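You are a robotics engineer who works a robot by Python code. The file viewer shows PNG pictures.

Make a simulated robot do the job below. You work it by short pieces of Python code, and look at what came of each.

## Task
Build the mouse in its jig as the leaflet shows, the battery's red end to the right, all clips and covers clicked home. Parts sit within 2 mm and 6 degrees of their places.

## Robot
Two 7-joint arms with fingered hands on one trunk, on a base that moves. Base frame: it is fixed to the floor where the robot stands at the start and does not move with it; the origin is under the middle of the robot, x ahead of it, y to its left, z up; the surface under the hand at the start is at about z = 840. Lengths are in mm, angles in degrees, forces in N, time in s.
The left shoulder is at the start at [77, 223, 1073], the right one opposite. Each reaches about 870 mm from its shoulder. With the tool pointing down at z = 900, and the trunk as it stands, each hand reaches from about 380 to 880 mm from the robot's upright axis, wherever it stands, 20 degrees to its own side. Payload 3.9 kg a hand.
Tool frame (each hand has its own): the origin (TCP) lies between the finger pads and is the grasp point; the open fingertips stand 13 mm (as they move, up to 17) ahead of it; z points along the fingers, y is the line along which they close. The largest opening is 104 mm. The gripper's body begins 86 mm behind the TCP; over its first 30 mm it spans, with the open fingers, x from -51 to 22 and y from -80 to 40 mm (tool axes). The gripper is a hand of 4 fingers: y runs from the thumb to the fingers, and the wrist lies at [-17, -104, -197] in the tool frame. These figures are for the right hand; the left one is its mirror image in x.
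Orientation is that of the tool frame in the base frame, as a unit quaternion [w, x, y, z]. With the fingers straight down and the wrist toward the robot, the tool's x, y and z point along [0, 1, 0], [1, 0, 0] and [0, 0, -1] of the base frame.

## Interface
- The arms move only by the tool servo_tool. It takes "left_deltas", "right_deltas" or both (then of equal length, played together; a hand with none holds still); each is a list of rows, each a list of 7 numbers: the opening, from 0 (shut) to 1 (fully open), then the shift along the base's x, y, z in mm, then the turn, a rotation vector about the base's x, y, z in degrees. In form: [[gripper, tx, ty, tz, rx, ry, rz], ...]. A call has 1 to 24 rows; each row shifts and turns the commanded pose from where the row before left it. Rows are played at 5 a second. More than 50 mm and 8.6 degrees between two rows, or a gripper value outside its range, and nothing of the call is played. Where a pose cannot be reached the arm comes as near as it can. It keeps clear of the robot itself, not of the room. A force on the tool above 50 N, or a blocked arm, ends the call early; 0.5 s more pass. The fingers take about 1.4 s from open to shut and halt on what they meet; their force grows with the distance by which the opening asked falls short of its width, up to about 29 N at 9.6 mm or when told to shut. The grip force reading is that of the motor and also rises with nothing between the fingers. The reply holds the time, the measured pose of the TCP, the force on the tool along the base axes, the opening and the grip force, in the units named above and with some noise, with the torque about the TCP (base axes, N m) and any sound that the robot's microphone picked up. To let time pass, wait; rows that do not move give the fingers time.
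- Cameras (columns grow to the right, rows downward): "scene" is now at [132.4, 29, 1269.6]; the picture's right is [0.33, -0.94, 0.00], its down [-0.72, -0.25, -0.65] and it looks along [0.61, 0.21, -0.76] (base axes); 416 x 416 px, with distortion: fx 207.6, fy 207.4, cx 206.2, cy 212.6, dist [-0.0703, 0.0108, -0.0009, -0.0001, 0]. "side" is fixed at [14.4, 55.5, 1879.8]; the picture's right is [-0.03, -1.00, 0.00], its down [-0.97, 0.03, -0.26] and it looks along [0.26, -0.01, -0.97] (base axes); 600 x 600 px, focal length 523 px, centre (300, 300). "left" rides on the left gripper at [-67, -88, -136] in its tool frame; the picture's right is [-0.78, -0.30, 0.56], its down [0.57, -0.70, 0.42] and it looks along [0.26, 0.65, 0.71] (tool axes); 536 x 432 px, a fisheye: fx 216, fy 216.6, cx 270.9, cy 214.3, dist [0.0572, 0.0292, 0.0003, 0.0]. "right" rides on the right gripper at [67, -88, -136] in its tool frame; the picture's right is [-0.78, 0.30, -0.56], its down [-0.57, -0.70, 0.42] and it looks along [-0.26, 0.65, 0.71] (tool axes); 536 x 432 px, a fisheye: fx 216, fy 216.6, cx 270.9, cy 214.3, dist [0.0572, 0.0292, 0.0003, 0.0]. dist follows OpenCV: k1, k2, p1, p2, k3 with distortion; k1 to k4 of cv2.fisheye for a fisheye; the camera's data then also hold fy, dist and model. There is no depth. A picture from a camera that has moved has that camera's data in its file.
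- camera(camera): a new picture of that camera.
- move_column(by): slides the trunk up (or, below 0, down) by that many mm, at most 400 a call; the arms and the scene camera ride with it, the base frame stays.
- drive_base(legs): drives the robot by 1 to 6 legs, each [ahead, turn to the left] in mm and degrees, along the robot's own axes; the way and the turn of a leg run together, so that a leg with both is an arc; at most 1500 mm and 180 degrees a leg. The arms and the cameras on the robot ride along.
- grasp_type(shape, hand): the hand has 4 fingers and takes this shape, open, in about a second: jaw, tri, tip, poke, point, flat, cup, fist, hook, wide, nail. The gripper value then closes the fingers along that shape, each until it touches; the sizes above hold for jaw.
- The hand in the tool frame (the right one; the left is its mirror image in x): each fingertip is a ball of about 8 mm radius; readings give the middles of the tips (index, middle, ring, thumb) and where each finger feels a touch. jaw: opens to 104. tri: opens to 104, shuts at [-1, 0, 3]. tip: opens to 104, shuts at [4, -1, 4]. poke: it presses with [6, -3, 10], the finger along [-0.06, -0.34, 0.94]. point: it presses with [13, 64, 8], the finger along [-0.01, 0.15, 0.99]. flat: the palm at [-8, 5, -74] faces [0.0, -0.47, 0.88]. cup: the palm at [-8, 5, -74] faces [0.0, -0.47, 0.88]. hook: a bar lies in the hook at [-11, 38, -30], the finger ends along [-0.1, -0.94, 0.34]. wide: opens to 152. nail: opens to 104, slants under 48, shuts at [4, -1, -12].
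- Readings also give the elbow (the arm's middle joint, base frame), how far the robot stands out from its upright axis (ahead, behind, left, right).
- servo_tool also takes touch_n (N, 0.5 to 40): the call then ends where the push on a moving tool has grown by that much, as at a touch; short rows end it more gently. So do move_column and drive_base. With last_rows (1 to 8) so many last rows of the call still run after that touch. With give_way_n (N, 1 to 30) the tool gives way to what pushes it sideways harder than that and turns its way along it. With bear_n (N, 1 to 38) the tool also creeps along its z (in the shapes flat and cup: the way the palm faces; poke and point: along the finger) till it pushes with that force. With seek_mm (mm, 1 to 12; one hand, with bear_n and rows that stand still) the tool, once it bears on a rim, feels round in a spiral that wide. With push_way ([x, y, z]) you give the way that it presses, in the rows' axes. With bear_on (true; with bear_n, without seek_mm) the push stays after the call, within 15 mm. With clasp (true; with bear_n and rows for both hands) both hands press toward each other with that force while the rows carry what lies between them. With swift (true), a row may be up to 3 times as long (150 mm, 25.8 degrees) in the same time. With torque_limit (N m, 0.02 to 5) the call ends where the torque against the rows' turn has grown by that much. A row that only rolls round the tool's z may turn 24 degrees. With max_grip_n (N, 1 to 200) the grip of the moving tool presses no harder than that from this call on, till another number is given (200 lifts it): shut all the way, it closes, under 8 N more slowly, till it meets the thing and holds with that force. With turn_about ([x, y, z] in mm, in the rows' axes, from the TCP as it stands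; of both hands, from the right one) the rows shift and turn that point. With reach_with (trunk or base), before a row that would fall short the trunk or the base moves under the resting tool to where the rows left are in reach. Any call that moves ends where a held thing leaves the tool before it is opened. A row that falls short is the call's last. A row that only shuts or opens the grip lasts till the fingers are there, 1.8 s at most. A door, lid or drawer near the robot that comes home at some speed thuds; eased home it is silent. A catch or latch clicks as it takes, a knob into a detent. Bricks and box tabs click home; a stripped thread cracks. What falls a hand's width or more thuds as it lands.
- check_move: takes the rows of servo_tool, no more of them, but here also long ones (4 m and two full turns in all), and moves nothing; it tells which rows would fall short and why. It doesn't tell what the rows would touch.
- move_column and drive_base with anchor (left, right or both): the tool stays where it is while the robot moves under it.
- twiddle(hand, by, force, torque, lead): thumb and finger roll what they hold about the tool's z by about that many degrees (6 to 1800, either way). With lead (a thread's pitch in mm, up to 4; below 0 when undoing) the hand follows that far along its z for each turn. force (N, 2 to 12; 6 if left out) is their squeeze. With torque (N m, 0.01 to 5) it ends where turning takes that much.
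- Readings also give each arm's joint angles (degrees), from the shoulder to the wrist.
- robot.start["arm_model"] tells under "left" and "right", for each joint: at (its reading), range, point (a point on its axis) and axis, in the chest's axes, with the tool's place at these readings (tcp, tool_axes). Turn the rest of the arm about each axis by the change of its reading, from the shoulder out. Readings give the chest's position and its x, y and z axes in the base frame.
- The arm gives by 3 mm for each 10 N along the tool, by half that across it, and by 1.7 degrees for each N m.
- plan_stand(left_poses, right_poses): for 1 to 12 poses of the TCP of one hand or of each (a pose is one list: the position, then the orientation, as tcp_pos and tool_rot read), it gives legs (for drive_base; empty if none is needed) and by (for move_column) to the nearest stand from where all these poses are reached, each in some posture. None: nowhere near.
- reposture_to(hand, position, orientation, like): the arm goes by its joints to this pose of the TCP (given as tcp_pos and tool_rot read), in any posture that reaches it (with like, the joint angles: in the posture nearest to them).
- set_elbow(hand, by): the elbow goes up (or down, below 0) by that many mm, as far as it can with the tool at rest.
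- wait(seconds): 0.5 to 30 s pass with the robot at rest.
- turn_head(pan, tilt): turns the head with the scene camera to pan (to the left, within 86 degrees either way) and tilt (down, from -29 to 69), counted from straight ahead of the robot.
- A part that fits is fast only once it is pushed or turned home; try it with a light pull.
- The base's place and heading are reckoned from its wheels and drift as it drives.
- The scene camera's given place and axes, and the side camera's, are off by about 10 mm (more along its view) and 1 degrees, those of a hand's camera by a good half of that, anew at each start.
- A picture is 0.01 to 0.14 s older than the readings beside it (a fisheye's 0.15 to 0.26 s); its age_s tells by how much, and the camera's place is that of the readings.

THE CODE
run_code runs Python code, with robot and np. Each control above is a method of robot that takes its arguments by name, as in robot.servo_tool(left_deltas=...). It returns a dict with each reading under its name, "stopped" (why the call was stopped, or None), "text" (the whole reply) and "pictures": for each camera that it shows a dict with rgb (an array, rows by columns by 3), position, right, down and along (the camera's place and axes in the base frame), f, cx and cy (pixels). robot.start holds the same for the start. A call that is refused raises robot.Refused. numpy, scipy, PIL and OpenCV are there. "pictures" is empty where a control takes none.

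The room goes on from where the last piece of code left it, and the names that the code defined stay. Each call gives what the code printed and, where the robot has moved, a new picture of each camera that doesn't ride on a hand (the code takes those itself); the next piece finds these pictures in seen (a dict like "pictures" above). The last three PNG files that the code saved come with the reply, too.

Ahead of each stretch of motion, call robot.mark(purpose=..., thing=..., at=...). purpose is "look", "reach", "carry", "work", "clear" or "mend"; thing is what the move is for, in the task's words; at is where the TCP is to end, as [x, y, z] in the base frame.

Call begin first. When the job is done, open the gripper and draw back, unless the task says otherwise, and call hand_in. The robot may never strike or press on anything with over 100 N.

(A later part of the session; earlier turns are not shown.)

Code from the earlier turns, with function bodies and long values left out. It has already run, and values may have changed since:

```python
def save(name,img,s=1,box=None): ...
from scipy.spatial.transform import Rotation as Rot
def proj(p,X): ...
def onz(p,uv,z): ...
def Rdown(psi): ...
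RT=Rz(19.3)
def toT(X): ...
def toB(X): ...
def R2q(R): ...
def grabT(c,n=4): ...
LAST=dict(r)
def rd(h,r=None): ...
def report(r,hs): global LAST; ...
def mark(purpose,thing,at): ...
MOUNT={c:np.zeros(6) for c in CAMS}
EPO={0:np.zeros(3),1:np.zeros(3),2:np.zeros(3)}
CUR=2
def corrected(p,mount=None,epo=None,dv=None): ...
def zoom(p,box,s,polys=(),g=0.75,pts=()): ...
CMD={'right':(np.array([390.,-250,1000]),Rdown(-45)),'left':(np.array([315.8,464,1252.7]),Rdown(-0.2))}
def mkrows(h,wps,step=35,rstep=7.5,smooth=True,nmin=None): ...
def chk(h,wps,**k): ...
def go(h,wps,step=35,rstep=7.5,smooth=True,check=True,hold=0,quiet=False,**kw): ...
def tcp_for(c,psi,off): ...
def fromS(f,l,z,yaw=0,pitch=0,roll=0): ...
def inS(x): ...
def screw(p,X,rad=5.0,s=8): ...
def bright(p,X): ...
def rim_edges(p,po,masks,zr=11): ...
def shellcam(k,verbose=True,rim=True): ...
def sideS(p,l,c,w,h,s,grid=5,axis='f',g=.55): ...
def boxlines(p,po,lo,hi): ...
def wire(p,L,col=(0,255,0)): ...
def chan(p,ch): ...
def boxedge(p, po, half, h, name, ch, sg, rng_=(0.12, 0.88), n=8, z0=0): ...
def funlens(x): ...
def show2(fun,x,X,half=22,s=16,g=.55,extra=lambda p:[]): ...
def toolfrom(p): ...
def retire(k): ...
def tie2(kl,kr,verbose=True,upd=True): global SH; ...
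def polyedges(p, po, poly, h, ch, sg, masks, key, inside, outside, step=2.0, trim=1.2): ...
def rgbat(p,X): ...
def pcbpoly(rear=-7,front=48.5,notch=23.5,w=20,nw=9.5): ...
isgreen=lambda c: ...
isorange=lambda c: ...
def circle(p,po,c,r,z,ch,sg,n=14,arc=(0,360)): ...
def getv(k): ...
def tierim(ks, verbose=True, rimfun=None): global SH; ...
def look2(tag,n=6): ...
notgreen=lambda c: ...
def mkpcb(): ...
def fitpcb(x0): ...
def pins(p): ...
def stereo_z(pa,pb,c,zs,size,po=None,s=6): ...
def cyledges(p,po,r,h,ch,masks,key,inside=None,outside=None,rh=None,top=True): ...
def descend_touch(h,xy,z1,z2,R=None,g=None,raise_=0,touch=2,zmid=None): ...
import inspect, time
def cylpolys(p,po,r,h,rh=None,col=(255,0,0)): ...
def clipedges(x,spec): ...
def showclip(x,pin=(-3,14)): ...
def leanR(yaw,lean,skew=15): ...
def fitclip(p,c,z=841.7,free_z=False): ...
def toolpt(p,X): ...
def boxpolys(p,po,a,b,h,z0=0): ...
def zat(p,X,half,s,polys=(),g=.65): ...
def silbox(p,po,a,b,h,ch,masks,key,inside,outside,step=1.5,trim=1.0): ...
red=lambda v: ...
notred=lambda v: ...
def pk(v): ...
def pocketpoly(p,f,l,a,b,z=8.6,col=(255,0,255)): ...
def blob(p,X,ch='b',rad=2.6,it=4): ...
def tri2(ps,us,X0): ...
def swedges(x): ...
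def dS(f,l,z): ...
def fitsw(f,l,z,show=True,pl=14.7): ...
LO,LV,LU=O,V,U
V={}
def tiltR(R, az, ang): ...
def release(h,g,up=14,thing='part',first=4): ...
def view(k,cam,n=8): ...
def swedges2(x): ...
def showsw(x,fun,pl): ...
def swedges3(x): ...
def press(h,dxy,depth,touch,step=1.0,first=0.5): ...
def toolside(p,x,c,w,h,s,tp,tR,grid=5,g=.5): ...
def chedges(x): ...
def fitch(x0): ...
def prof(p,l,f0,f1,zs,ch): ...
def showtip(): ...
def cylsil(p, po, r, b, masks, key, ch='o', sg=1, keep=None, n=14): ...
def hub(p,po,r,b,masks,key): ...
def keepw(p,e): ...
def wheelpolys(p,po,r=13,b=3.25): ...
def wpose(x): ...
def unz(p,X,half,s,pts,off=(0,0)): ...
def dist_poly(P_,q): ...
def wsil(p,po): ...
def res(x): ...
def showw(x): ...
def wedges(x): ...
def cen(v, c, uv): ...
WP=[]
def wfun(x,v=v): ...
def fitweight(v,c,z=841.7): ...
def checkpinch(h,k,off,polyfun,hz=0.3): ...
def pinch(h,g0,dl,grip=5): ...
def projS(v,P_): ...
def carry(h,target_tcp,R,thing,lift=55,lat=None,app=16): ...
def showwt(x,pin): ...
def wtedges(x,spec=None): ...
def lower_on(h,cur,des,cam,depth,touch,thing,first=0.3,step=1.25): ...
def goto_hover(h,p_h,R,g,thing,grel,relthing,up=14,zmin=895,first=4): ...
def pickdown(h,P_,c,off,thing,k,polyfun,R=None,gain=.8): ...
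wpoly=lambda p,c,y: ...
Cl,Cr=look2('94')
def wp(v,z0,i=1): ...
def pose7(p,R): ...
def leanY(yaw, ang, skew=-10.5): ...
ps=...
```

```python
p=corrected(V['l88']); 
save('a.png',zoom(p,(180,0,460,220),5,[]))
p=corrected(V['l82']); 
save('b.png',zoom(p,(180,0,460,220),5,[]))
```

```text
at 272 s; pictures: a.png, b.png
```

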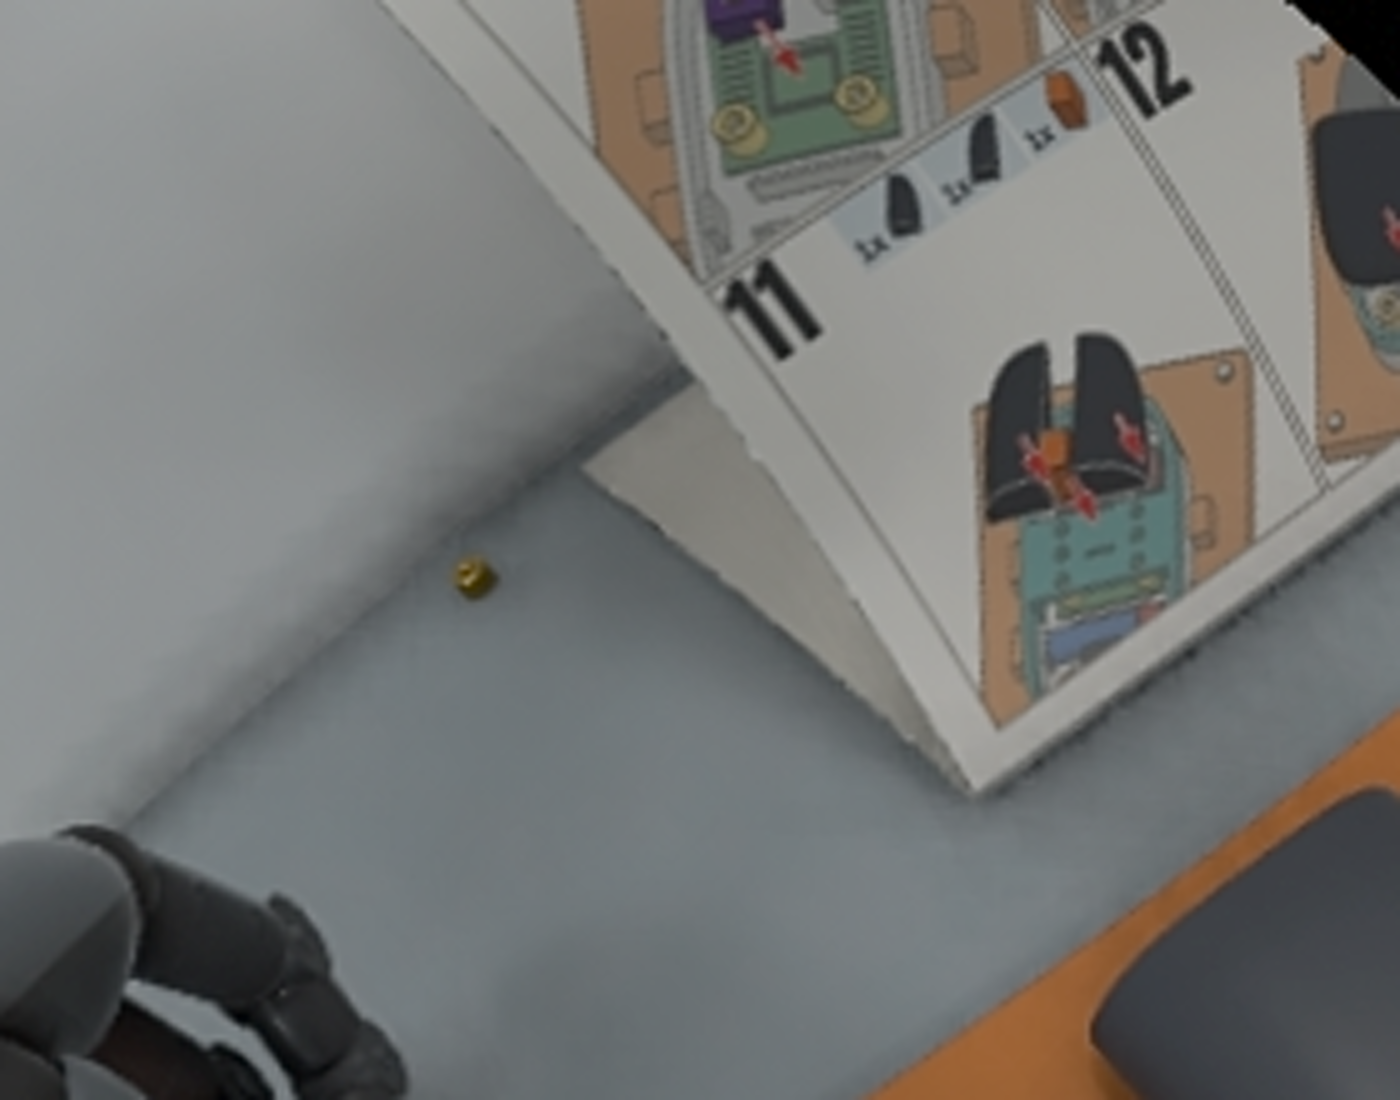

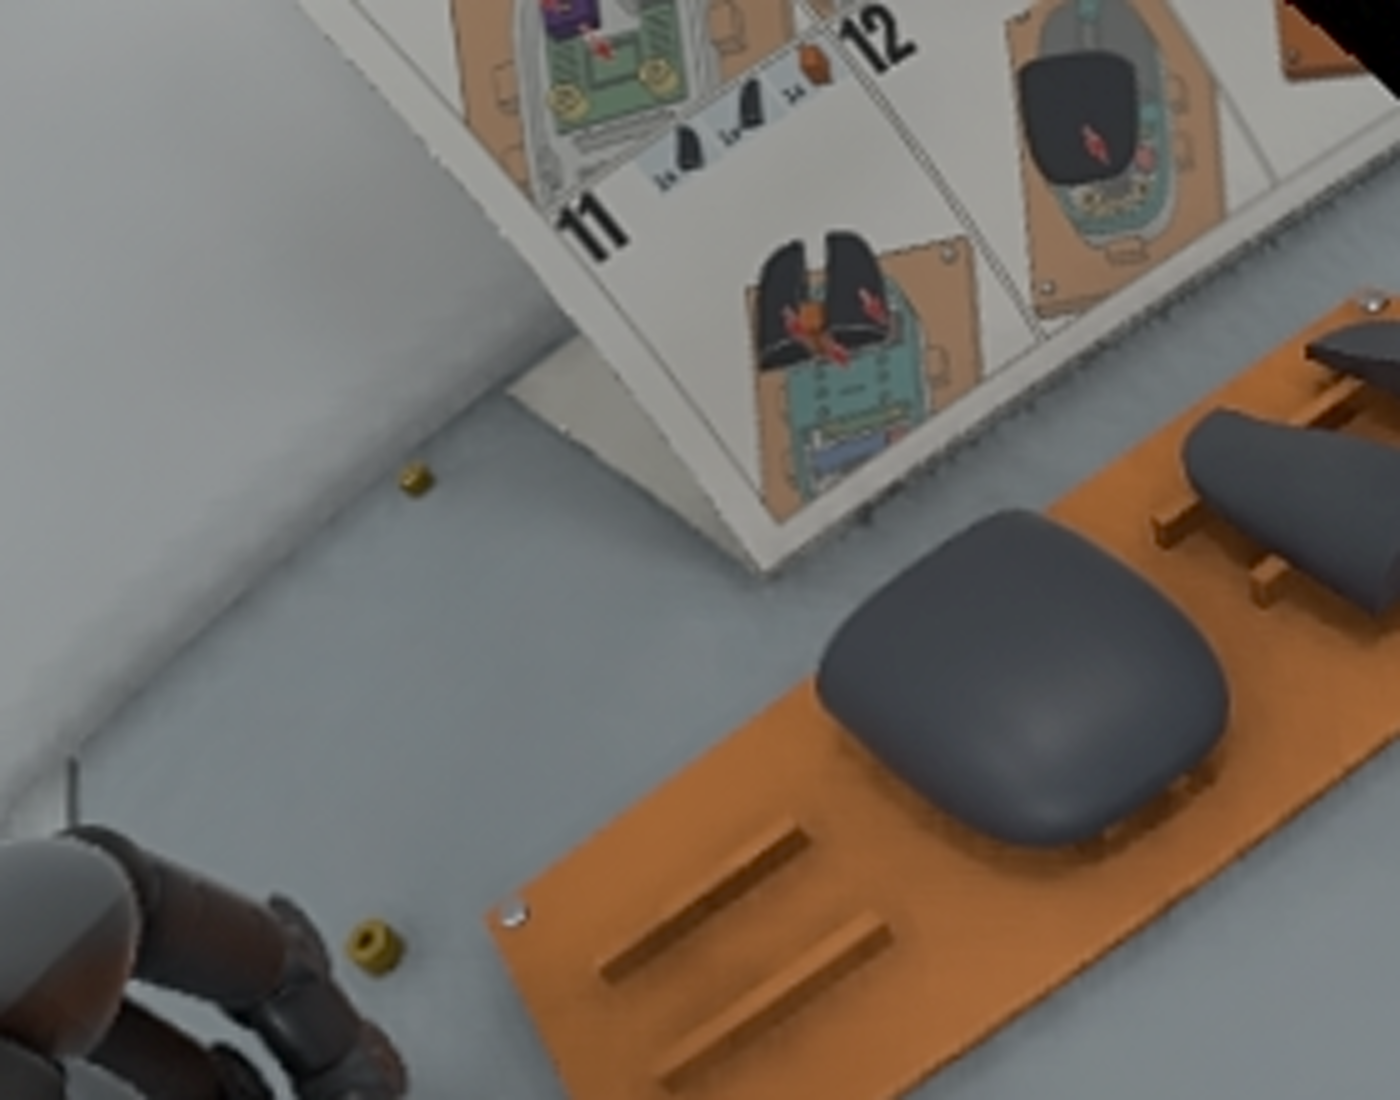

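```python
p=corrected(V['l88'])
for q in [(560,470),(130,820),(350,640),(584,466),(975,795),(475,580)]:
    px=(np.array(q)+.5)/5-.5+[180,0]; print(q,np.round(onz(p,px,841.7),1))
# left-hand sphere model (tool frame)
HM=[((-8,12,-12),8),((-9,28,-14),9.5),((-10,42,-40),10),((-11,25,-80),12),((11,32,-60),11),((40,32,-65),11),((40,28,-95),12),((-10,28,-100),12),((0,-18,-13),8),((0,-38,-15),10),((0,-55,-50),13),
    ((-10,-68,-100),13),((39,-68,-100),13),((-10,0,-120),15),((39,0,-120),15),((10,-55,-140),42),((17,-104,-197),48),((-67,-88,-136),24),((-45,-95,-160),22)]
def leafdist(X):
    d=X-LO; a=np.clip(d@LU,-214,214); b=np.clip(d@LV,0,300); return np.linalg.norm(d-a*LU-b*LV)
def clear(p,R):
    P_=[(p+R@np.array(c),r) for c,r in HM]
    dl=[leafdist(X)-r for X,r in P_]; dw=[775-X[0]-r for X,r in P_]
    return round(min(dl)),int(np.argmin(dl)),round(min(dw)),int(np.argmin(dw))
for yaw in (-30,-45,-55,-65,-75):
    for ang in (0,10,15,20,25,30,35):
        R=leanY(yaw,ang); p=tcp_for(np.r_[WP[2],846],R,[-4.5,-2,-4]); wr=p+R@np.array([17,-104,-197])
        print(yaw,ang,clear(p,R),round(np.linalg.norm(wr-[-39,373,1165])))
```

```text
(560, 470) [748.4 302.  841.7]
(130, 820) [751.5 488.6 841.7]
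(350, 640) [745.2 388.  841.7]
(584, 466) [740.4 296.1 841.7]
(975, 795) [547.5 292.5 841.7]
(475, 580) [723.5 344.5 841.7]
-30 0 (5, 17, -4, 5) 691
-30 10 (0, 17, 3, 5) 669
-30 15 (1, 17, 7, 5) 659
-30 20 (-2, 15, 12, 5) 649
-30 25 (-12, 15, 16, 5) 641
-30 30 (-21, 15, 20, 5) 634
-30 35 (-29, 15, 25, 5) 628
-45 0 (29, 17, -8, 5) 712
-45 10 (22, 17, 2, 5) 684
-45 15 (19, 17, 7, 5) 671
-45 20 (15, 15, 12, 5) 659
-45 25 (7, 15, 17, 5) 647
-45 30 (0, 15, 23, 5) 637
-45 35 (-6, 15, 28, 5) 627
-55 0 (45, 17, -8, 5) 729
-55 10 (39, 17, 2, 5) 698
-55 15 (34, 15, 8, 5) 683
-55 20 (27, 15, 13, 5) 670
-55 25 (21, 15, 19, 5) 657
-55 30 (15, 15, 26, 5) 645
-55 35 (10, 15, 32, 5) 634
-65 0 (61, 17, -7, 5) 746
-65 10 (51, 15, 4, 5) 714
-65 15 (44, 15, 10, 5) 698
-65 20 (38, 13, 16, 5) 684
-65 25 (32, 13, 23, 5) 670
-65 30 (26, 13, 29, 5) 657
-65 35 (21, 13, 36, 5) 646
-75 0 (68, 13, -4, 5) 764
-75 10 (53, 13, 7, 5) 731
-75 15 (46, 13, 13, 5) 716
-75 20 (40, 13, 20, 5) 701
-75 25 (34, 13, 26, 5) 687
-75 30 (29, 13, 33, 5) 674
-75 35 (25, 13, 40, 5) 662
at 272 s; pictures: none, as the robot has not moved
```

```python
def rayof(p,px): X=onz(p,px,p['position'][2]-100); d=X-p['position']; return d/np.linalg.norm(d)
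def planeof(p,a,b): n=np.cross(rayof(p,a),rayof(p,b)); n/=np.linalg.norm(n); return n,n@p['position']
f=lambda q:(np.array(q)+.5)/5-.5+[180,0]
p88=corrected(V['l88']); p82=corrected(V['l82']); ps=corrected(getv('0side'))
print(ps['position'])
pl=[planeof(p88,f((975,795)),f((378,0))),planeof(p82,f((762,578)),f((300,0))),planeof(ps,np.array([111,251.]),np.array([34,121.]))]
for z in (842,900,1000,1100):
    A=np.array([n[:2] for n,d in pl]); b=np.array([d-n[2]*z for n,d in pl]); x=np.linalg.lstsq(A,b,rcond=None)[0]; print(z,np.round(x,1),np.round(A@x-b,1))
print(onz(ps,np.array([111,251.]),842),onz(ps,np.array([34,121.]),1104),onz(ps,np.array([288,185.]),842),onz(ps,np.array([381,68.]),842))
sc=corrected(dict(grabT('scene',6),ep=CUR)) if 'scene' in MOUNT else grabT('scene',6)
sd=corrected(dict(grabT('side',6),ep=CUR))
save('a.png',np.hstack([zoom(sc,(300,20,416,220),5,g=.5),zoom(sd,(340,0,456,200),5,g=.5)]))
```

```text
[  27.2809584    55.07772261 1888.10184035]
842 [551.1 292.3] [-0.5  0.6 -0.1]
900 [584.  292.8] [-0.2  0.2 -0. ]
1000 [640.8 293.8] [ 0.4 -0.4  0. ]
1100 [697.5 294.8] [ 1.  -1.1  0.1]
[546.91229988 291.27627602 842.        ] [ 695.81588722  294.11155182 1104.        ] [ 560.13081269 -116.64487234  842.        ] [ 771.06802541 -430.10132441  842.        ]
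at 272 s; pictures: a.png
```

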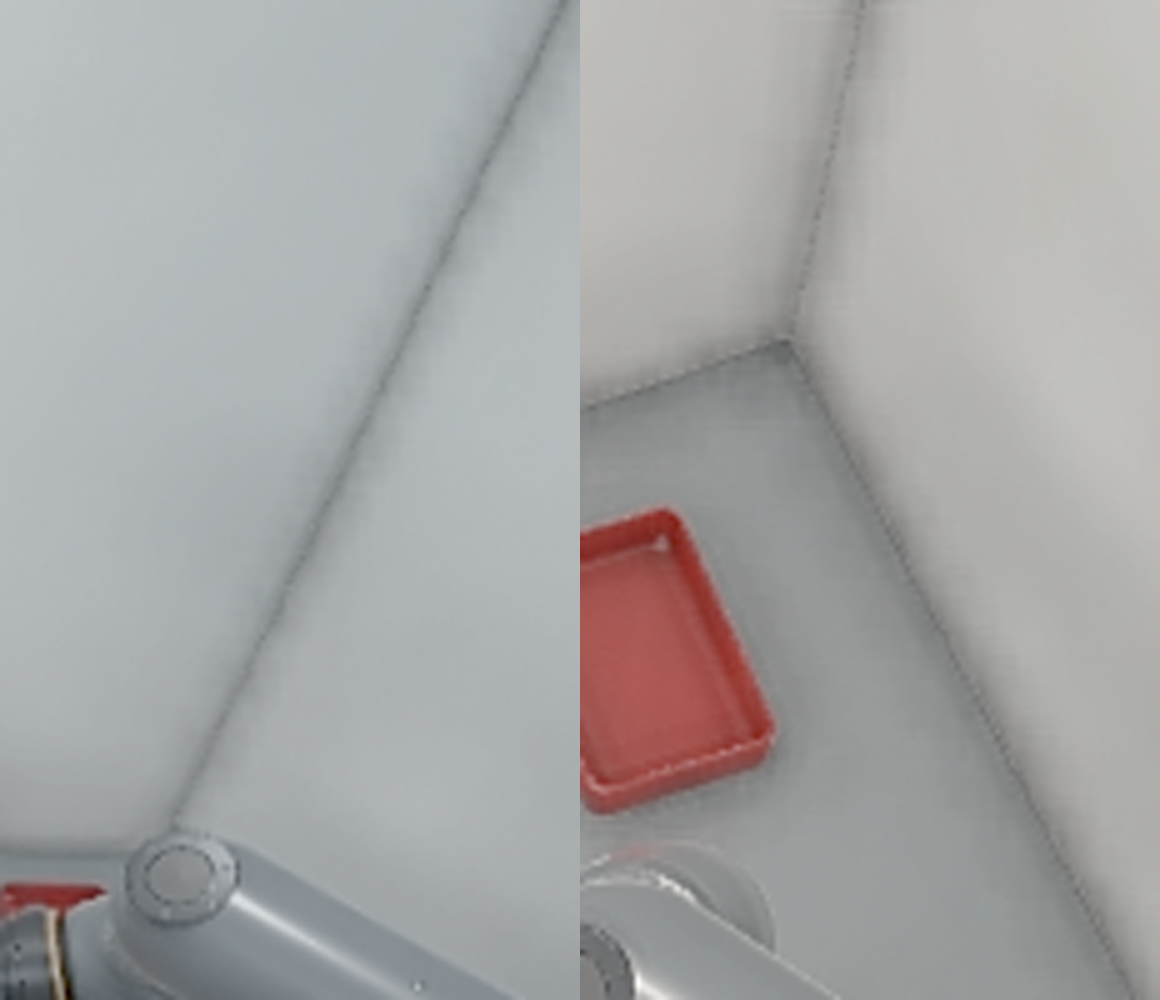

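```python
LO2=np.array([551,292.3,842.]); LV2=np.array([146.4,2.5,258.]); LV2/=np.linalg.norm(LV2); LU2=np.array([0.03,-1,0]); LU2/=np.linalg.norm(LU2)
def leafdist(X):
    d=X-LO2; a=np.clip(d@LU2,0,410); b=np.clip(d@LV2,0,302); return np.linalg.norm(d-a*LU2-b*LV2)
HM=[((-8,12,-12),8),((-9,28,-14),9.5),((-10,45,-35),10),((-11,33,-72),12),((11,15,-30),11),((33,12,-36),11),((36,30,-72),13),((39,28,-95),12),((-10,28,-100),12),((0,-18,-13),8),((0,-38,-15),10),((0,-55,-50),13),
    ((-10,-68,-100),13),((39,-68,-100),13),((-10,0,-120),15),((39,0,-120),15),((10,-55,-140),42),((17,-104,-197),48),((-67,-88,-136),24),((-45,-95,-160),22)]
def clear(p,R):
    P_=[(p+R@np.array(c),r) for c,r in HM]
    dl=[leafdist(X)-r for X,r in P_]; dw=[752-X[0]-r for X,r in P_]; dz=[X[2]-841-r for X,r in P_]
    return round(min(dl)),int(np.argmin(dl)),round(min(dw)),int(np.argmin(dw)),round(min(dz),1),int(np.argmin(dz))
offB=np.array([-4.3,-2.5,-12])
for yaw in (-55,-60,-65,-70,-75,-80):
    for ang in (35,40,45,50):
        R=leanY(yaw,ang,-12); p=tcp_for(np.r_[WP[2]+[2,0],850.5],R,offB); wr=p+R@np.array([17,-104,-197])
        print(yaw,ang,clear(p,R),round(np.linalg.norm(wr-[-39,373,1165])))
tp,tR=toolfrom(Cl)
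def sph(v,X,r):
    d=X-v['position']; d/=np.linalg.norm(d); a=np.cross(d,[0,0,1.]); a/=np.linalg.norm(a); b=np.cross(d,a); t=np.radians(np.arange(0,361,20))
    return proj(v,X+r*(np.outer(np.cos(t),a)+np.outer(np.sin(t),b)))
save('a.png',zoom(Cr,(0,0,536,432),2.5,[(sph(Cr,tp+tR@np.array(c),r),(255,0,0)) for c,r in HM]))
```

```text
-55 35 (33, 16, 3, 5, np.float64(0.1), 10) 641
-55 40 (29, 16, 7, 5, np.float64(-0.2), 10) 632
-55 45 (25, 16, 10, 5, np.float64(-0.6), 10) 624
-55 50 (22, 16, 13, 1, np.float64(-1.0), 10) 618
-60 35 (38, 14, 3, 5, np.float64(0.1), 10) 646
-60 40 (34, 14, 7, 5, np.float64(-0.2), 10) 637
-60 45 (31, 14, 10, 5, np.float64(-0.6), 10) 629
-60 50 (29, 14, 14, 5, np.float64(-1.0), 10) 622
-65 35 (40, 14, 3, 5, np.float64(0.1), 10) 653
-65 40 (36, 14, 7, 5, np.float64(-0.2), 10) 643
-65 45 (34, 14, 11, 5, np.float64(-0.6), 10) 635
-65 50 (32, 14, 14, 5, np.float64(-1.0), 10) 628
-70 35 (42, 14, 3, 5, np.float64(0.1), 10) 661
-70 40 (39, 14, 7, 5, np.float64(-0.2), 10) 651
-70 45 (37, 14, 11, 5, np.float64(-0.6), 10) 643
-70 50 (35, 14, 15, 5, np.float64(-1.0), 10) 636
-75 35 (46, 14, 4, 5, np.float64(0.1), 10) 670
-75 40 (43, 14, 8, 5, np.float64(-0.2), 10) 660
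-75 45 (42, 14, 11, 5, np.float64(-0.6), 10) 651
-75 50 (40, 14, 15, 5, np.float64(-1.0), 10) 644
-80 35 (50, 14, 4, 5, np.float64(0.1), 10) 679
-80 40 (48, 14, 8, 5, np.float64(-0.2), 10) 669
-80 45 (47, 14, 12, 5, np.float64(-0.6), 10) 661
-80 50 (46, 14, 16, 5, np.float64(-1.0), 10) 654
at 272 s; pictures: a.png
```

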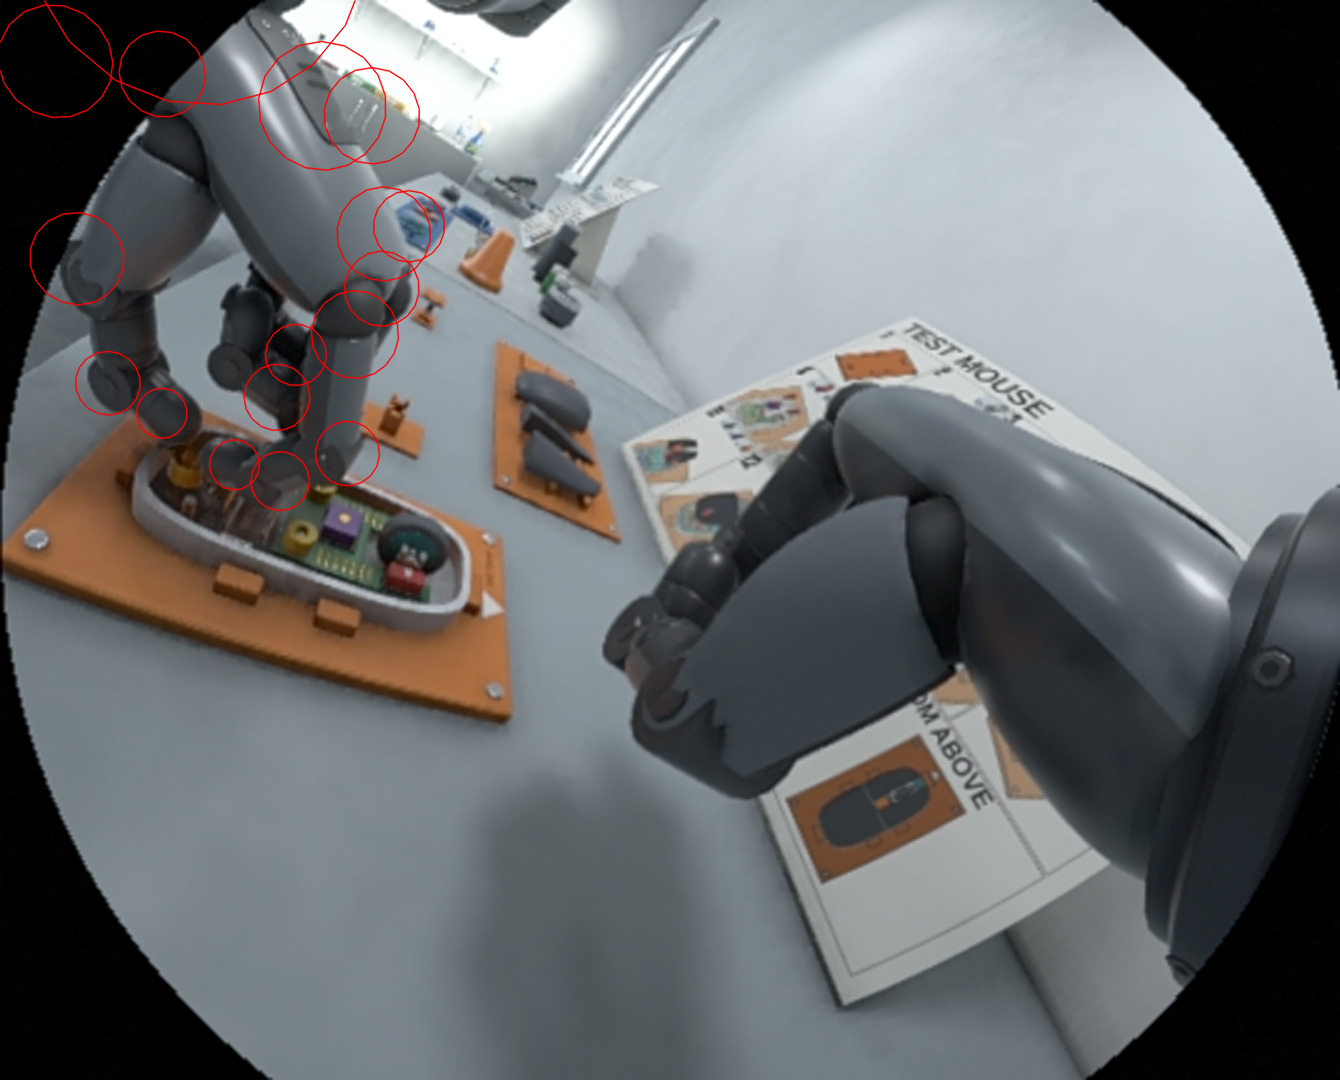

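```python
RW=leanY(-60,48,-12); pW=tcp_for(np.r_[WP[2]+[2,0],850.5],RW,offB); print(np.round(pW,1),np.round(RW,2),'cam',np.round(pW+RW@[-67,-88,-136]))
hov=pW+[-22,8,18]
c=CMD['left'][0]
def pathclear(h,wps,start=None):
    save_=CMD[h]
    if start is not None: CMD[h]=start
    rows,_,_=mkrows(h,wps); p,R=CMD[h]; CMD[h]=save_; out=[]
    for r_ in rows:
        p=p+toT(r_[1:4]); R=Rot.from_rotvec(np.radians(toT(r_[4:7]))).as_matrix()@R; out.append((np.round(p).astype(int).tolist(),clear(p,R)))
    return out
wpsW=[(c+[5,25,42],None,0.15),(np.array([400,290,915]),leanY(-35,25,-12),0.2),(np.array([540,400,910]),RW,0.2),(np.array([640,385,890]),RW,0.2),(hov,RW,0.2,20)]
for o in pathclear('left',wpsW,(c+[0,0,14],CMD['left'][1])): print(o)
sv=CMD['left']; CMD['left']=(c+[0,0,14],sv[1]); print(chk('left',wpsW+[(pW,RW)])); CMD['left']=sv
```

```text
[730.2 346.8 846. ] [[ 0.56  0.43  0.71]
 [ 0.4  -0.89  0.23]
 [ 0.73  0.15 -0.67]] cam [558. 367. 875.]
([305, 46, 877], (210, 2, 392, 2, np.float64(40.0), 0))
([308, 59, 891], (212, 2, 389, 2, np.float64(54.0), 0))
([315, 81, 899], (209, 2, 383, 2, np.float64(62.2), 0))
([328, 113, 902], (200, 2, 372, 2, np.float64(64.0), 10))
([341, 145, 904], (192, 2, 362, 2, np.float64(65.5), 10))
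([354, 178, 906], (184, 2, 352, 2, np.float64(67.2), 10))
([367, 210, 909], (176, 1, 343, 2, np.float64(69.0), 10))
([380, 242, 911], (166, 1, 334, 6, np.float64(71.0), 10))
([393, 274, 914], (157, 1, 324, 6, np.float64(73.1), 10))
([412, 299, 915], (143, 1, 310, 6, np.float64(73.1), 10))
([435, 318, 914], (124, 1, 293, 6, np.float64(71.0), 10))
([458, 336, 913], (106, 1, 274, 5, np.float64(69.0), 10))
([482, 354, 912], (91, 1, 253, 5, np.float64(67.1), 10))
([505, 372, 911], (82, 1, 233, 5, np.float64(65.4), 10))
([528, 391, 910], (76, 2, 213, 5, np.float64(63.9), 10))
([557, 398, 907], (61, 2, 186, 5, np.float64(59.8), 10))
([590, 392, 900], (40, 2, 153, 5, np.float64(53.2), 10))
([623, 388, 893], (36, 2, 119, 5, np.float64(46.5), 10))
([649, 381, 887], (26, 3, 94, 5, np.float64(39.9), 10))
([666, 374, 880], (17, 8, 77, 5, np.float64(33.4), 10))
([683, 366, 874], (12, 8, 60, 5, np.float64(26.9), 10))
([700, 359, 867], (19, 14, 43, 5, np.float64(20.4), 10))
([708, 355, 864], (17, 14, 35, 5, np.float64(17.1), 10))
24 rows: every row is in reach
True
at 272 s; pictures: scene, side
```

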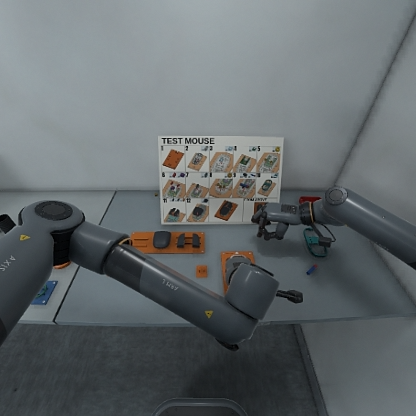

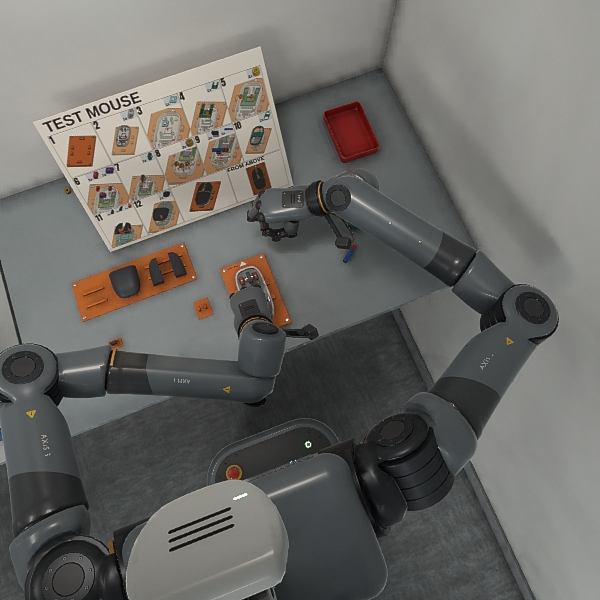

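```python
RW=leanY(-62,44,-12); pW=tcp_for(np.r_[WP[2]+[2,0],850.5],RW,offB); print(np.round(pW,1),'cam',np.round(pW+RW@[-67,-88,-136]),clear(pW,RW))
hov=pW+[-16,16,16]
wpsW=[(c+[5,25,42],None,0.15),(np.array([400,290,915]),leanY(-35,22,-12),0.2),(np.array([540,408,908]),RW,0.2),(np.array([655,400,885]),RW,0.2),(hov,RW,0.2,22)]
pc_=pathclear('left',wpsW,(c+[0,0,14],CMD['left'][1])); print(min(o[1][0] for o in pc_),pc_[-1])
sv=CMD['left']; CMD['left']=(c+[0,0,14],sv[1]); ok=chk('left',wpsW+[(pW,RW)]); CMD['left']=sv
assert ok and min(o[1][0] for o in pc_)>24
release('left',0.09,up=14,thing='brass weight')
mark('reach','third brass weight',hov); r=go('left',wpsW,hold=3)
print(r['left_fingertips'])
P=view('l95','left'); Pr=view('r95','right')
save('a.png',zoom(P,(0,0,536,432),2.5)); save('b.png',zat(Pr,fromS(-42,0,8)[:3],30,14))
```

```text
[730.  346.3 845.2] cam [561. 373. 885.] (33, 14, 10, 5, np.float64(-0.5), 10)
29 ([714, 362, 861], (31, 14, 26, 5, np.float64(15.5), 10))
13 rows: every row is in reach
left t=273.6 p=[300.5  42.6 869.5] cam-p=[301.1  41.1 868.3] yaw 0.2 tilt [0.37 0.22] F=[ 0.3 -0.7 -0.2] M=[-0.   -0.01  0.04] w=10.6 gf=0.1 q [ 77  26 -93 121  36 -93 117] elb [ 256  400 1122] chest z 1165.1
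  >> left joints allow a turn about the tool's z of: [80.0, -60.0]
left t=279.6 p=[712.4 364.3 861.4] cam-p=[712.6 365.2 862.2] yaw -65.2 tilt [42.19 10.84] F=[-0.2  0.5  0.3] M=[0.   0.   0.01] w=20.4 gf=0.0 q [ 64  42 -84  43 -11  12  49] elb [ 220  490 1092] chest z 1168.3
  >> left_mean force: [-0.07, -0.15, -0.03]
  >> right_mean force: [-0.16, -0.36, 0.08]
  >> left joints allow a turn about the tool's z of: [30.0, -50.0]
   cmd [714.  362.3 861.2] out [409.0, 549.0]
[[-9.9, 17.3, -11.7], [10.6, -4.5, -45.4], [30.2, -6.8, -53.7], [-0.6, -19.3, -13.5]]
l95 dv [0. 0. 0. 0. 0. 0.] 0 []
r95 dv [ 0.17  0.    1.24 -0.13  0.11 -0.1 ] 30 ['sFR', 'sNR', 'tNR']
at 280 s; pictures: scene, side, a.png, b.png
```

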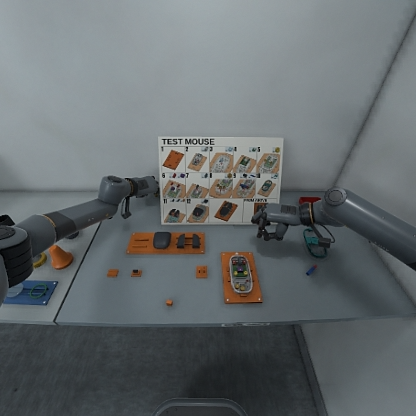

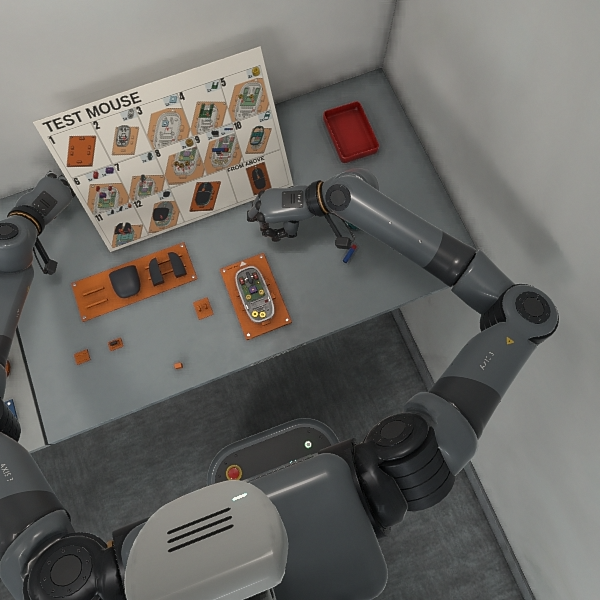

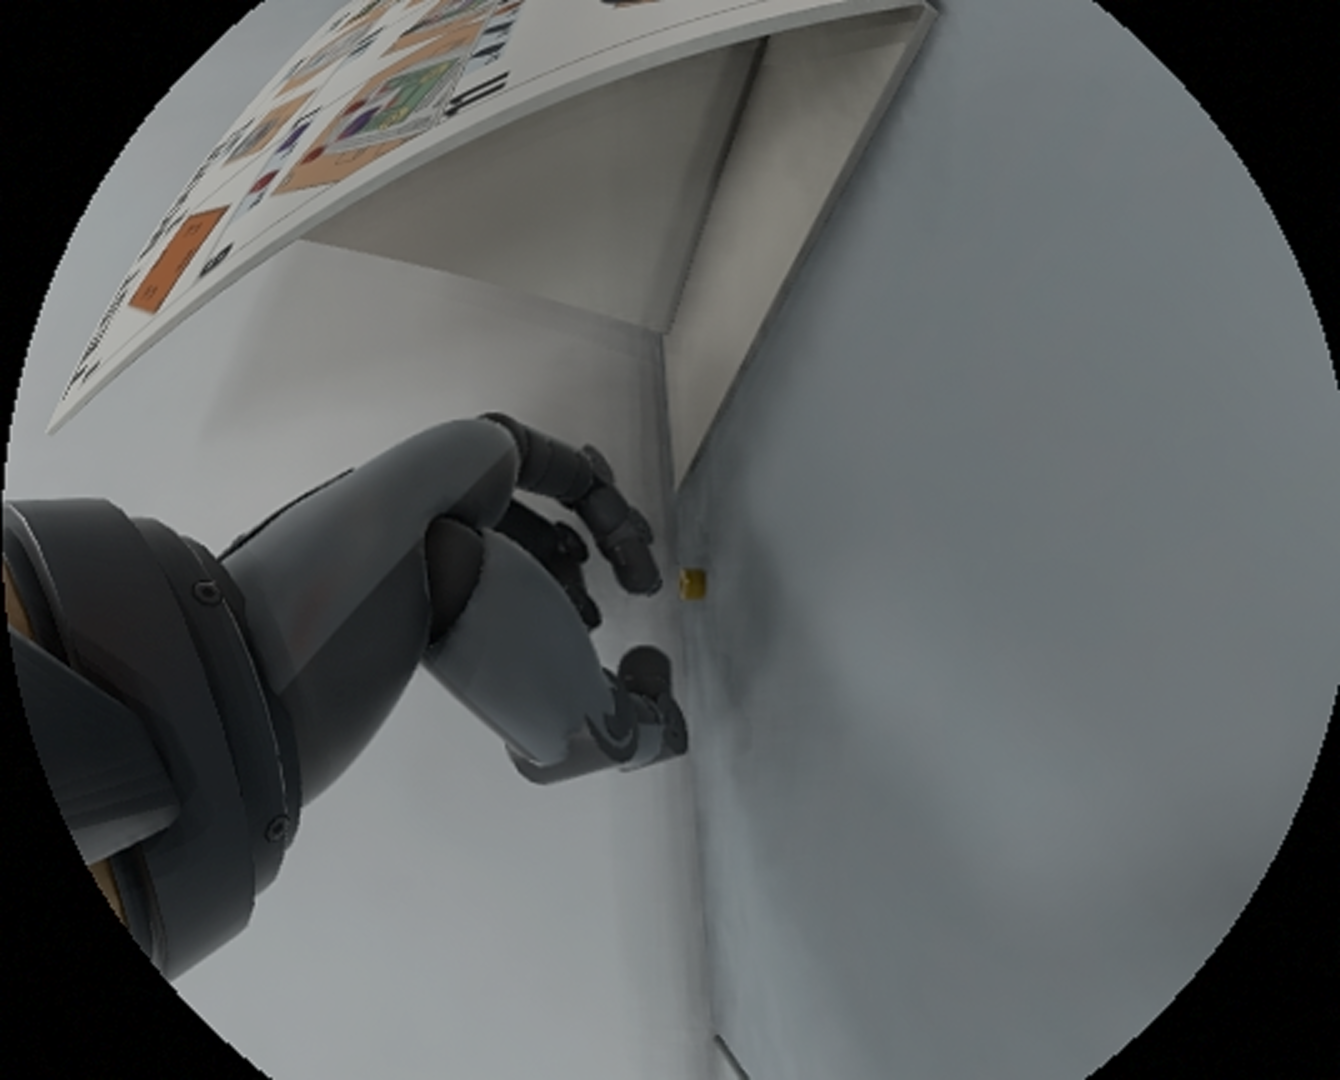

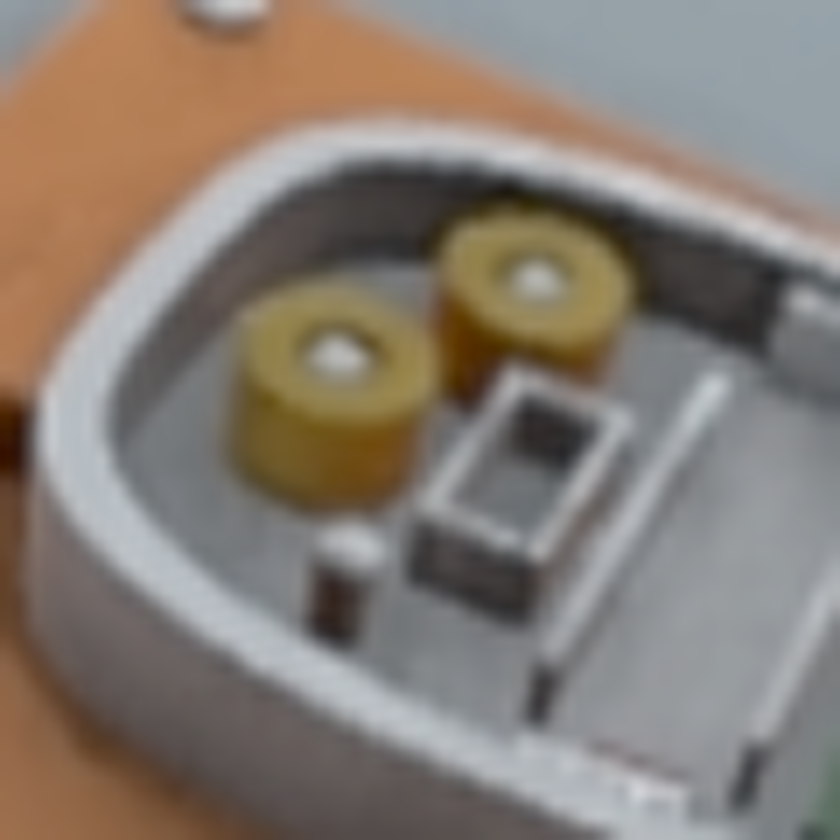

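```python
def wpl(v,c): return cylpolys(v,np.r_[c[:2],845.6,0,0,0],6.05,7.8,2.2)
tp,tR=toolfrom(P); tips=np.array(LAST['left_fingertips'])
pol=wpl(P,WP[2])+[(sph(P,tp+tR@t,8),(0,255,0)) for t in tips[[0,3]]]
save('a.png',np.hstack([zat(P,np.r_[WP[2],848],36,10),zat(P,np.r_[WP[2],848],36,10,pol)]))
```

```text
at 280 s; pictures: a.png
```

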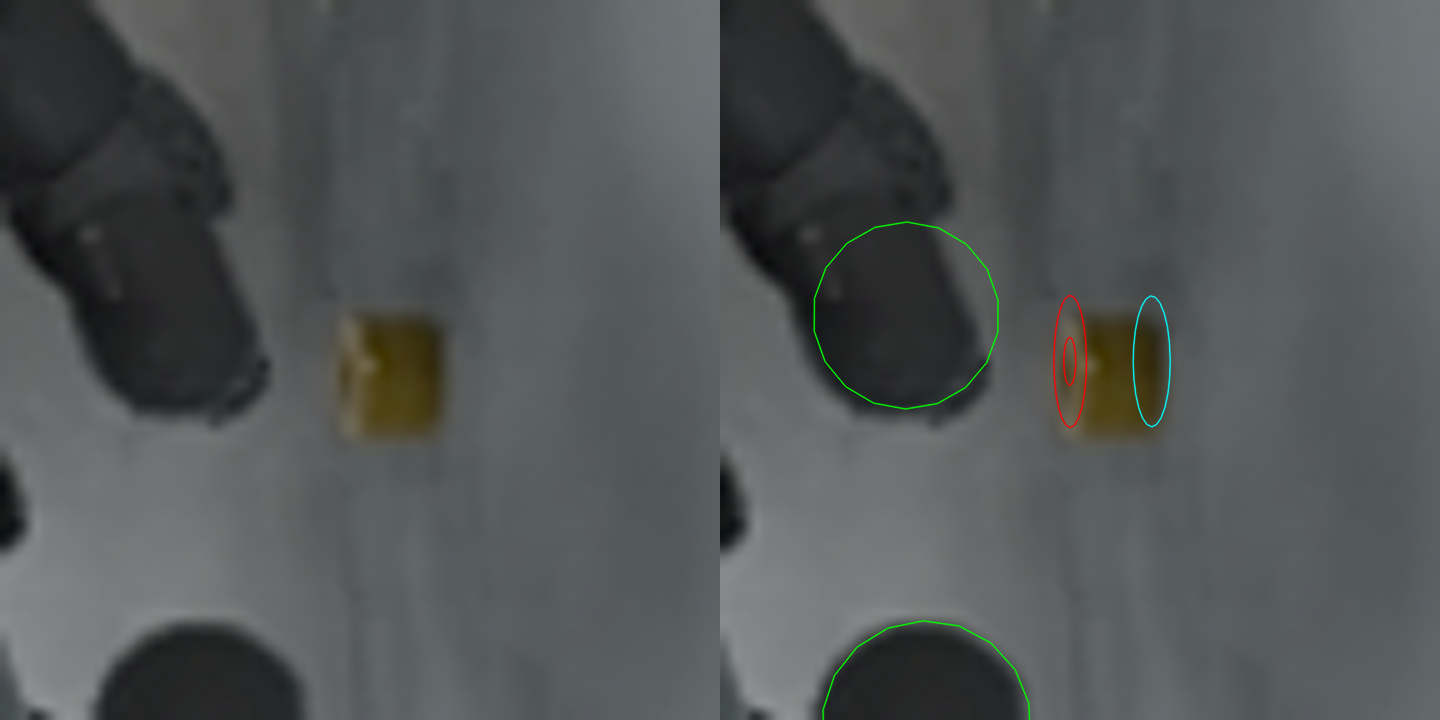

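```python
u=blob(P,np.r_[WP[2],845.6],'y',8); print(u,proj(P,np.r_[WP[2],845.6]))
sdv=corrected(getv('0side')); us=blob(sdv,np.r_[WP[2],846],'y',3.5); u88=blob(p88,np.r_[WP[2],845.6],'y',6)
print(tri2([P,sdv,p88],[u,us,u88],np.r_[WP[2],845.6]), onz(sdv,us,846),onz(p88,u88,845.6))
W3=np.array([716.5,345.8])
d=tcp_for(np.r_[W3+[1.5,0],851.5],tR,offB)-tp; tgt=CMD['left'][0]+d; print(np.round(d,1),np.round(tgt,1))
wps=[(np.r_[tgt[:2],tgt[2]+10],None,None,12)]
mark('reach','third brass weight',tgt)
rows,end,gg=mkrows('left',[(np.r_[tgt[:2],tgt[2]+10],None,None,8),(np.r_[tgt[:2],tgt[2]+3],None,None,4),(np.r_[tgt[:2],tgt[2]-4],None,None,1.5)],35,7.5,False)
rows.append([gg,0,0,1.0,0,0,0])
r=robot.servo_tool(left_deltas=rows,touch_n=2,last_rows=1); CMD['left']=(np.r_[tgt[:2],rd('left',r)[0][2]],end[1]); report(r,['left'])
time.sleep(.3); P=view('l96','left'); tp,tR=toolfrom(P); tips=np.array(LAST['left_fingertips']); print(np.round([tp+tR@t for t in tips[[0,3]]],1))
pol=wpl(P,W3)+[(sph(P,tp+tR@t,8),(0,255,0)) for t in tips[[0,3]]]
save('a.png',np.hstack([zat(P,np.r_[W3,848],36,10),zat(P,np.r_[W3,848],36,10,pol)]))
```

```text
[264.0631136  240.06732118] [276.5670368  231.63723632]
(array([694.77104661, 355.99562414, 858.69452292]), array([ 4.66, -2.29, -2.04,  2.87, -6.66, -6.13])) [708.20228476 353.87470619 846.        ] [693.19503364 354.24125079 845.6       ]
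[ 17.1 -17.7 -16. ] [731.1 344.6 845.2]
left t=283.1 p=[727.5 347.7 844.3] cam-p=[728.6 347.9 845.2] yaw -65.2 tilt [42.21 10.78] F=[-0.2 -0.8  1. ] M=[ 0.    0.01 -0.01] w=20.6 gf=0.0 q [ 64  32 -84  29  -8  16  45] elb [ 226  444 1071] chest z 1168.2
  >> left joints allow a turn about the tool's z of: [10.0, -30.0]
  >> a touch in row 11; it went on from row 12
l96 dv [0. 0. 0. 0. 0. 0.] 0 []
[[722.8 325.9 850.2]
 [711.2 362.4 851.5]]
at 283 s; pictures: scene, side, a.png
```

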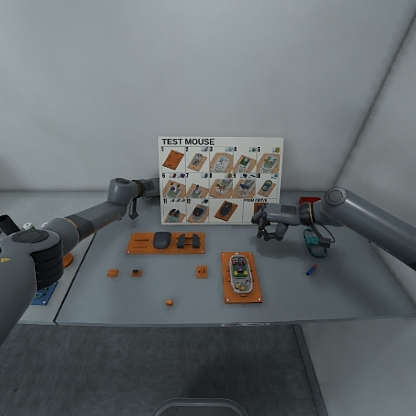

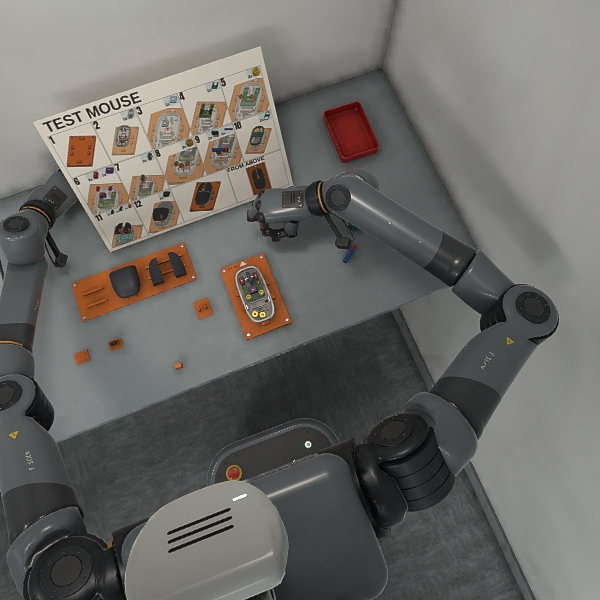

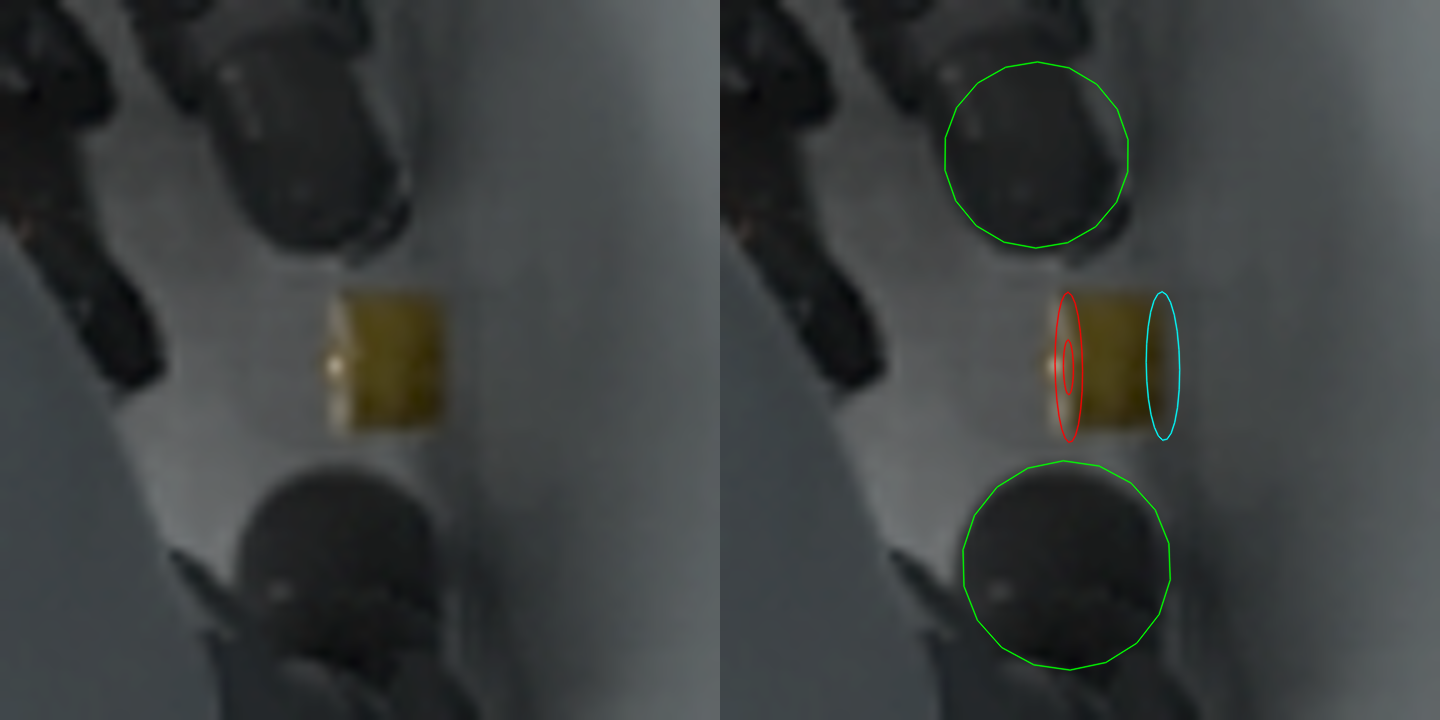

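```python
r=pinch('left',0.17,[1.5,0.8,0.8],grip=3)
time.sleep(.3); P=view('l97','left'); tp,tR=toolfrom(P); tips=np.array(LAST['left_fingertips']); print(np.round([tp+tR@t for t in tips[[0,3]]],1))
pol=wpl(P,W3)+[(sph(P,tp+tR@t,8),(0,255,0)) for t in tips[[0,3]]]
save('a.png',np.hstack([zat(P,np.r_[W3,848],36,10),zat(P,np.r_[W3,848],36,10,pol)]))
c=CMD['left'][0]
wpsD=[(c+[-6,5,0],None,None,5),(c+[-24,24,0],None,None,12),(c+[-78,42,0],None,None,18)]
for o in pathclear('left',wpsD): print(o)
```

```text
left t=284.7 p=[730.4 347.6 845. ] cam-p=[731.5 349.1 845.9] yaw -65.2 tilt [42.31 10.81] F=[0.2 0.8 1.6] M=[0.   0.01 0.  ] w=7.2 gf=2.9 q [ 64  31 -84  28  -8  17  45] elb [ 230  443 1072] chest z 1168.3
  >> left_mean force: [0.15, 0.05, 0.83]
  >> left_touch: [[-9.4, 2.1, -11.8], -, -, [-5.8, -9.5, -10.0]]
  >> right_mean force: [0.22, 0.21, -0.15]
  >> left joints allow a turn about the tool's z of: [10.0, -30.0]
[[-8.0, 7.8, -11.5], [-0.2, -13.4, -13.8]]
l97 dv [0. 0. 0. 0. 0. 0.] 0 []
[[722.1 336.8 849.9]
 [716.6 358.5 853.6]]
([731, 347, 845], (34, 14, 9, 5, np.float64(-0.6), 10))
([728, 349, 845], (33, 14, 12, 5, np.float64(-0.6), 10))
([724, 354, 845], (33, 14, 16, 5, np.float64(-0.6), 10))
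([718, 360, 845], (34, 14, 22, 5, np.float64(-0.6), 10))
([712, 366, 845], (37, 14, 28, 5, np.float64(-0.6), 10))
([702, 372, 845], (39, 14, 38, 5, np.float64(-0.6), 10))
([688, 376, 845], (34, 8, 51, 5, np.float64(-0.6), 10))
([675, 381, 845], (32, 8, 65, 5, np.float64(-0.6), 10))
([661, 385, 845], (32, 8, 78, 5, np.float64(-0.6), 10))
([655, 387, 845], (34, 8, 85, 5, np.float64(-0.6), 10))
at 285 s; pictures: scene, side, a.png
```

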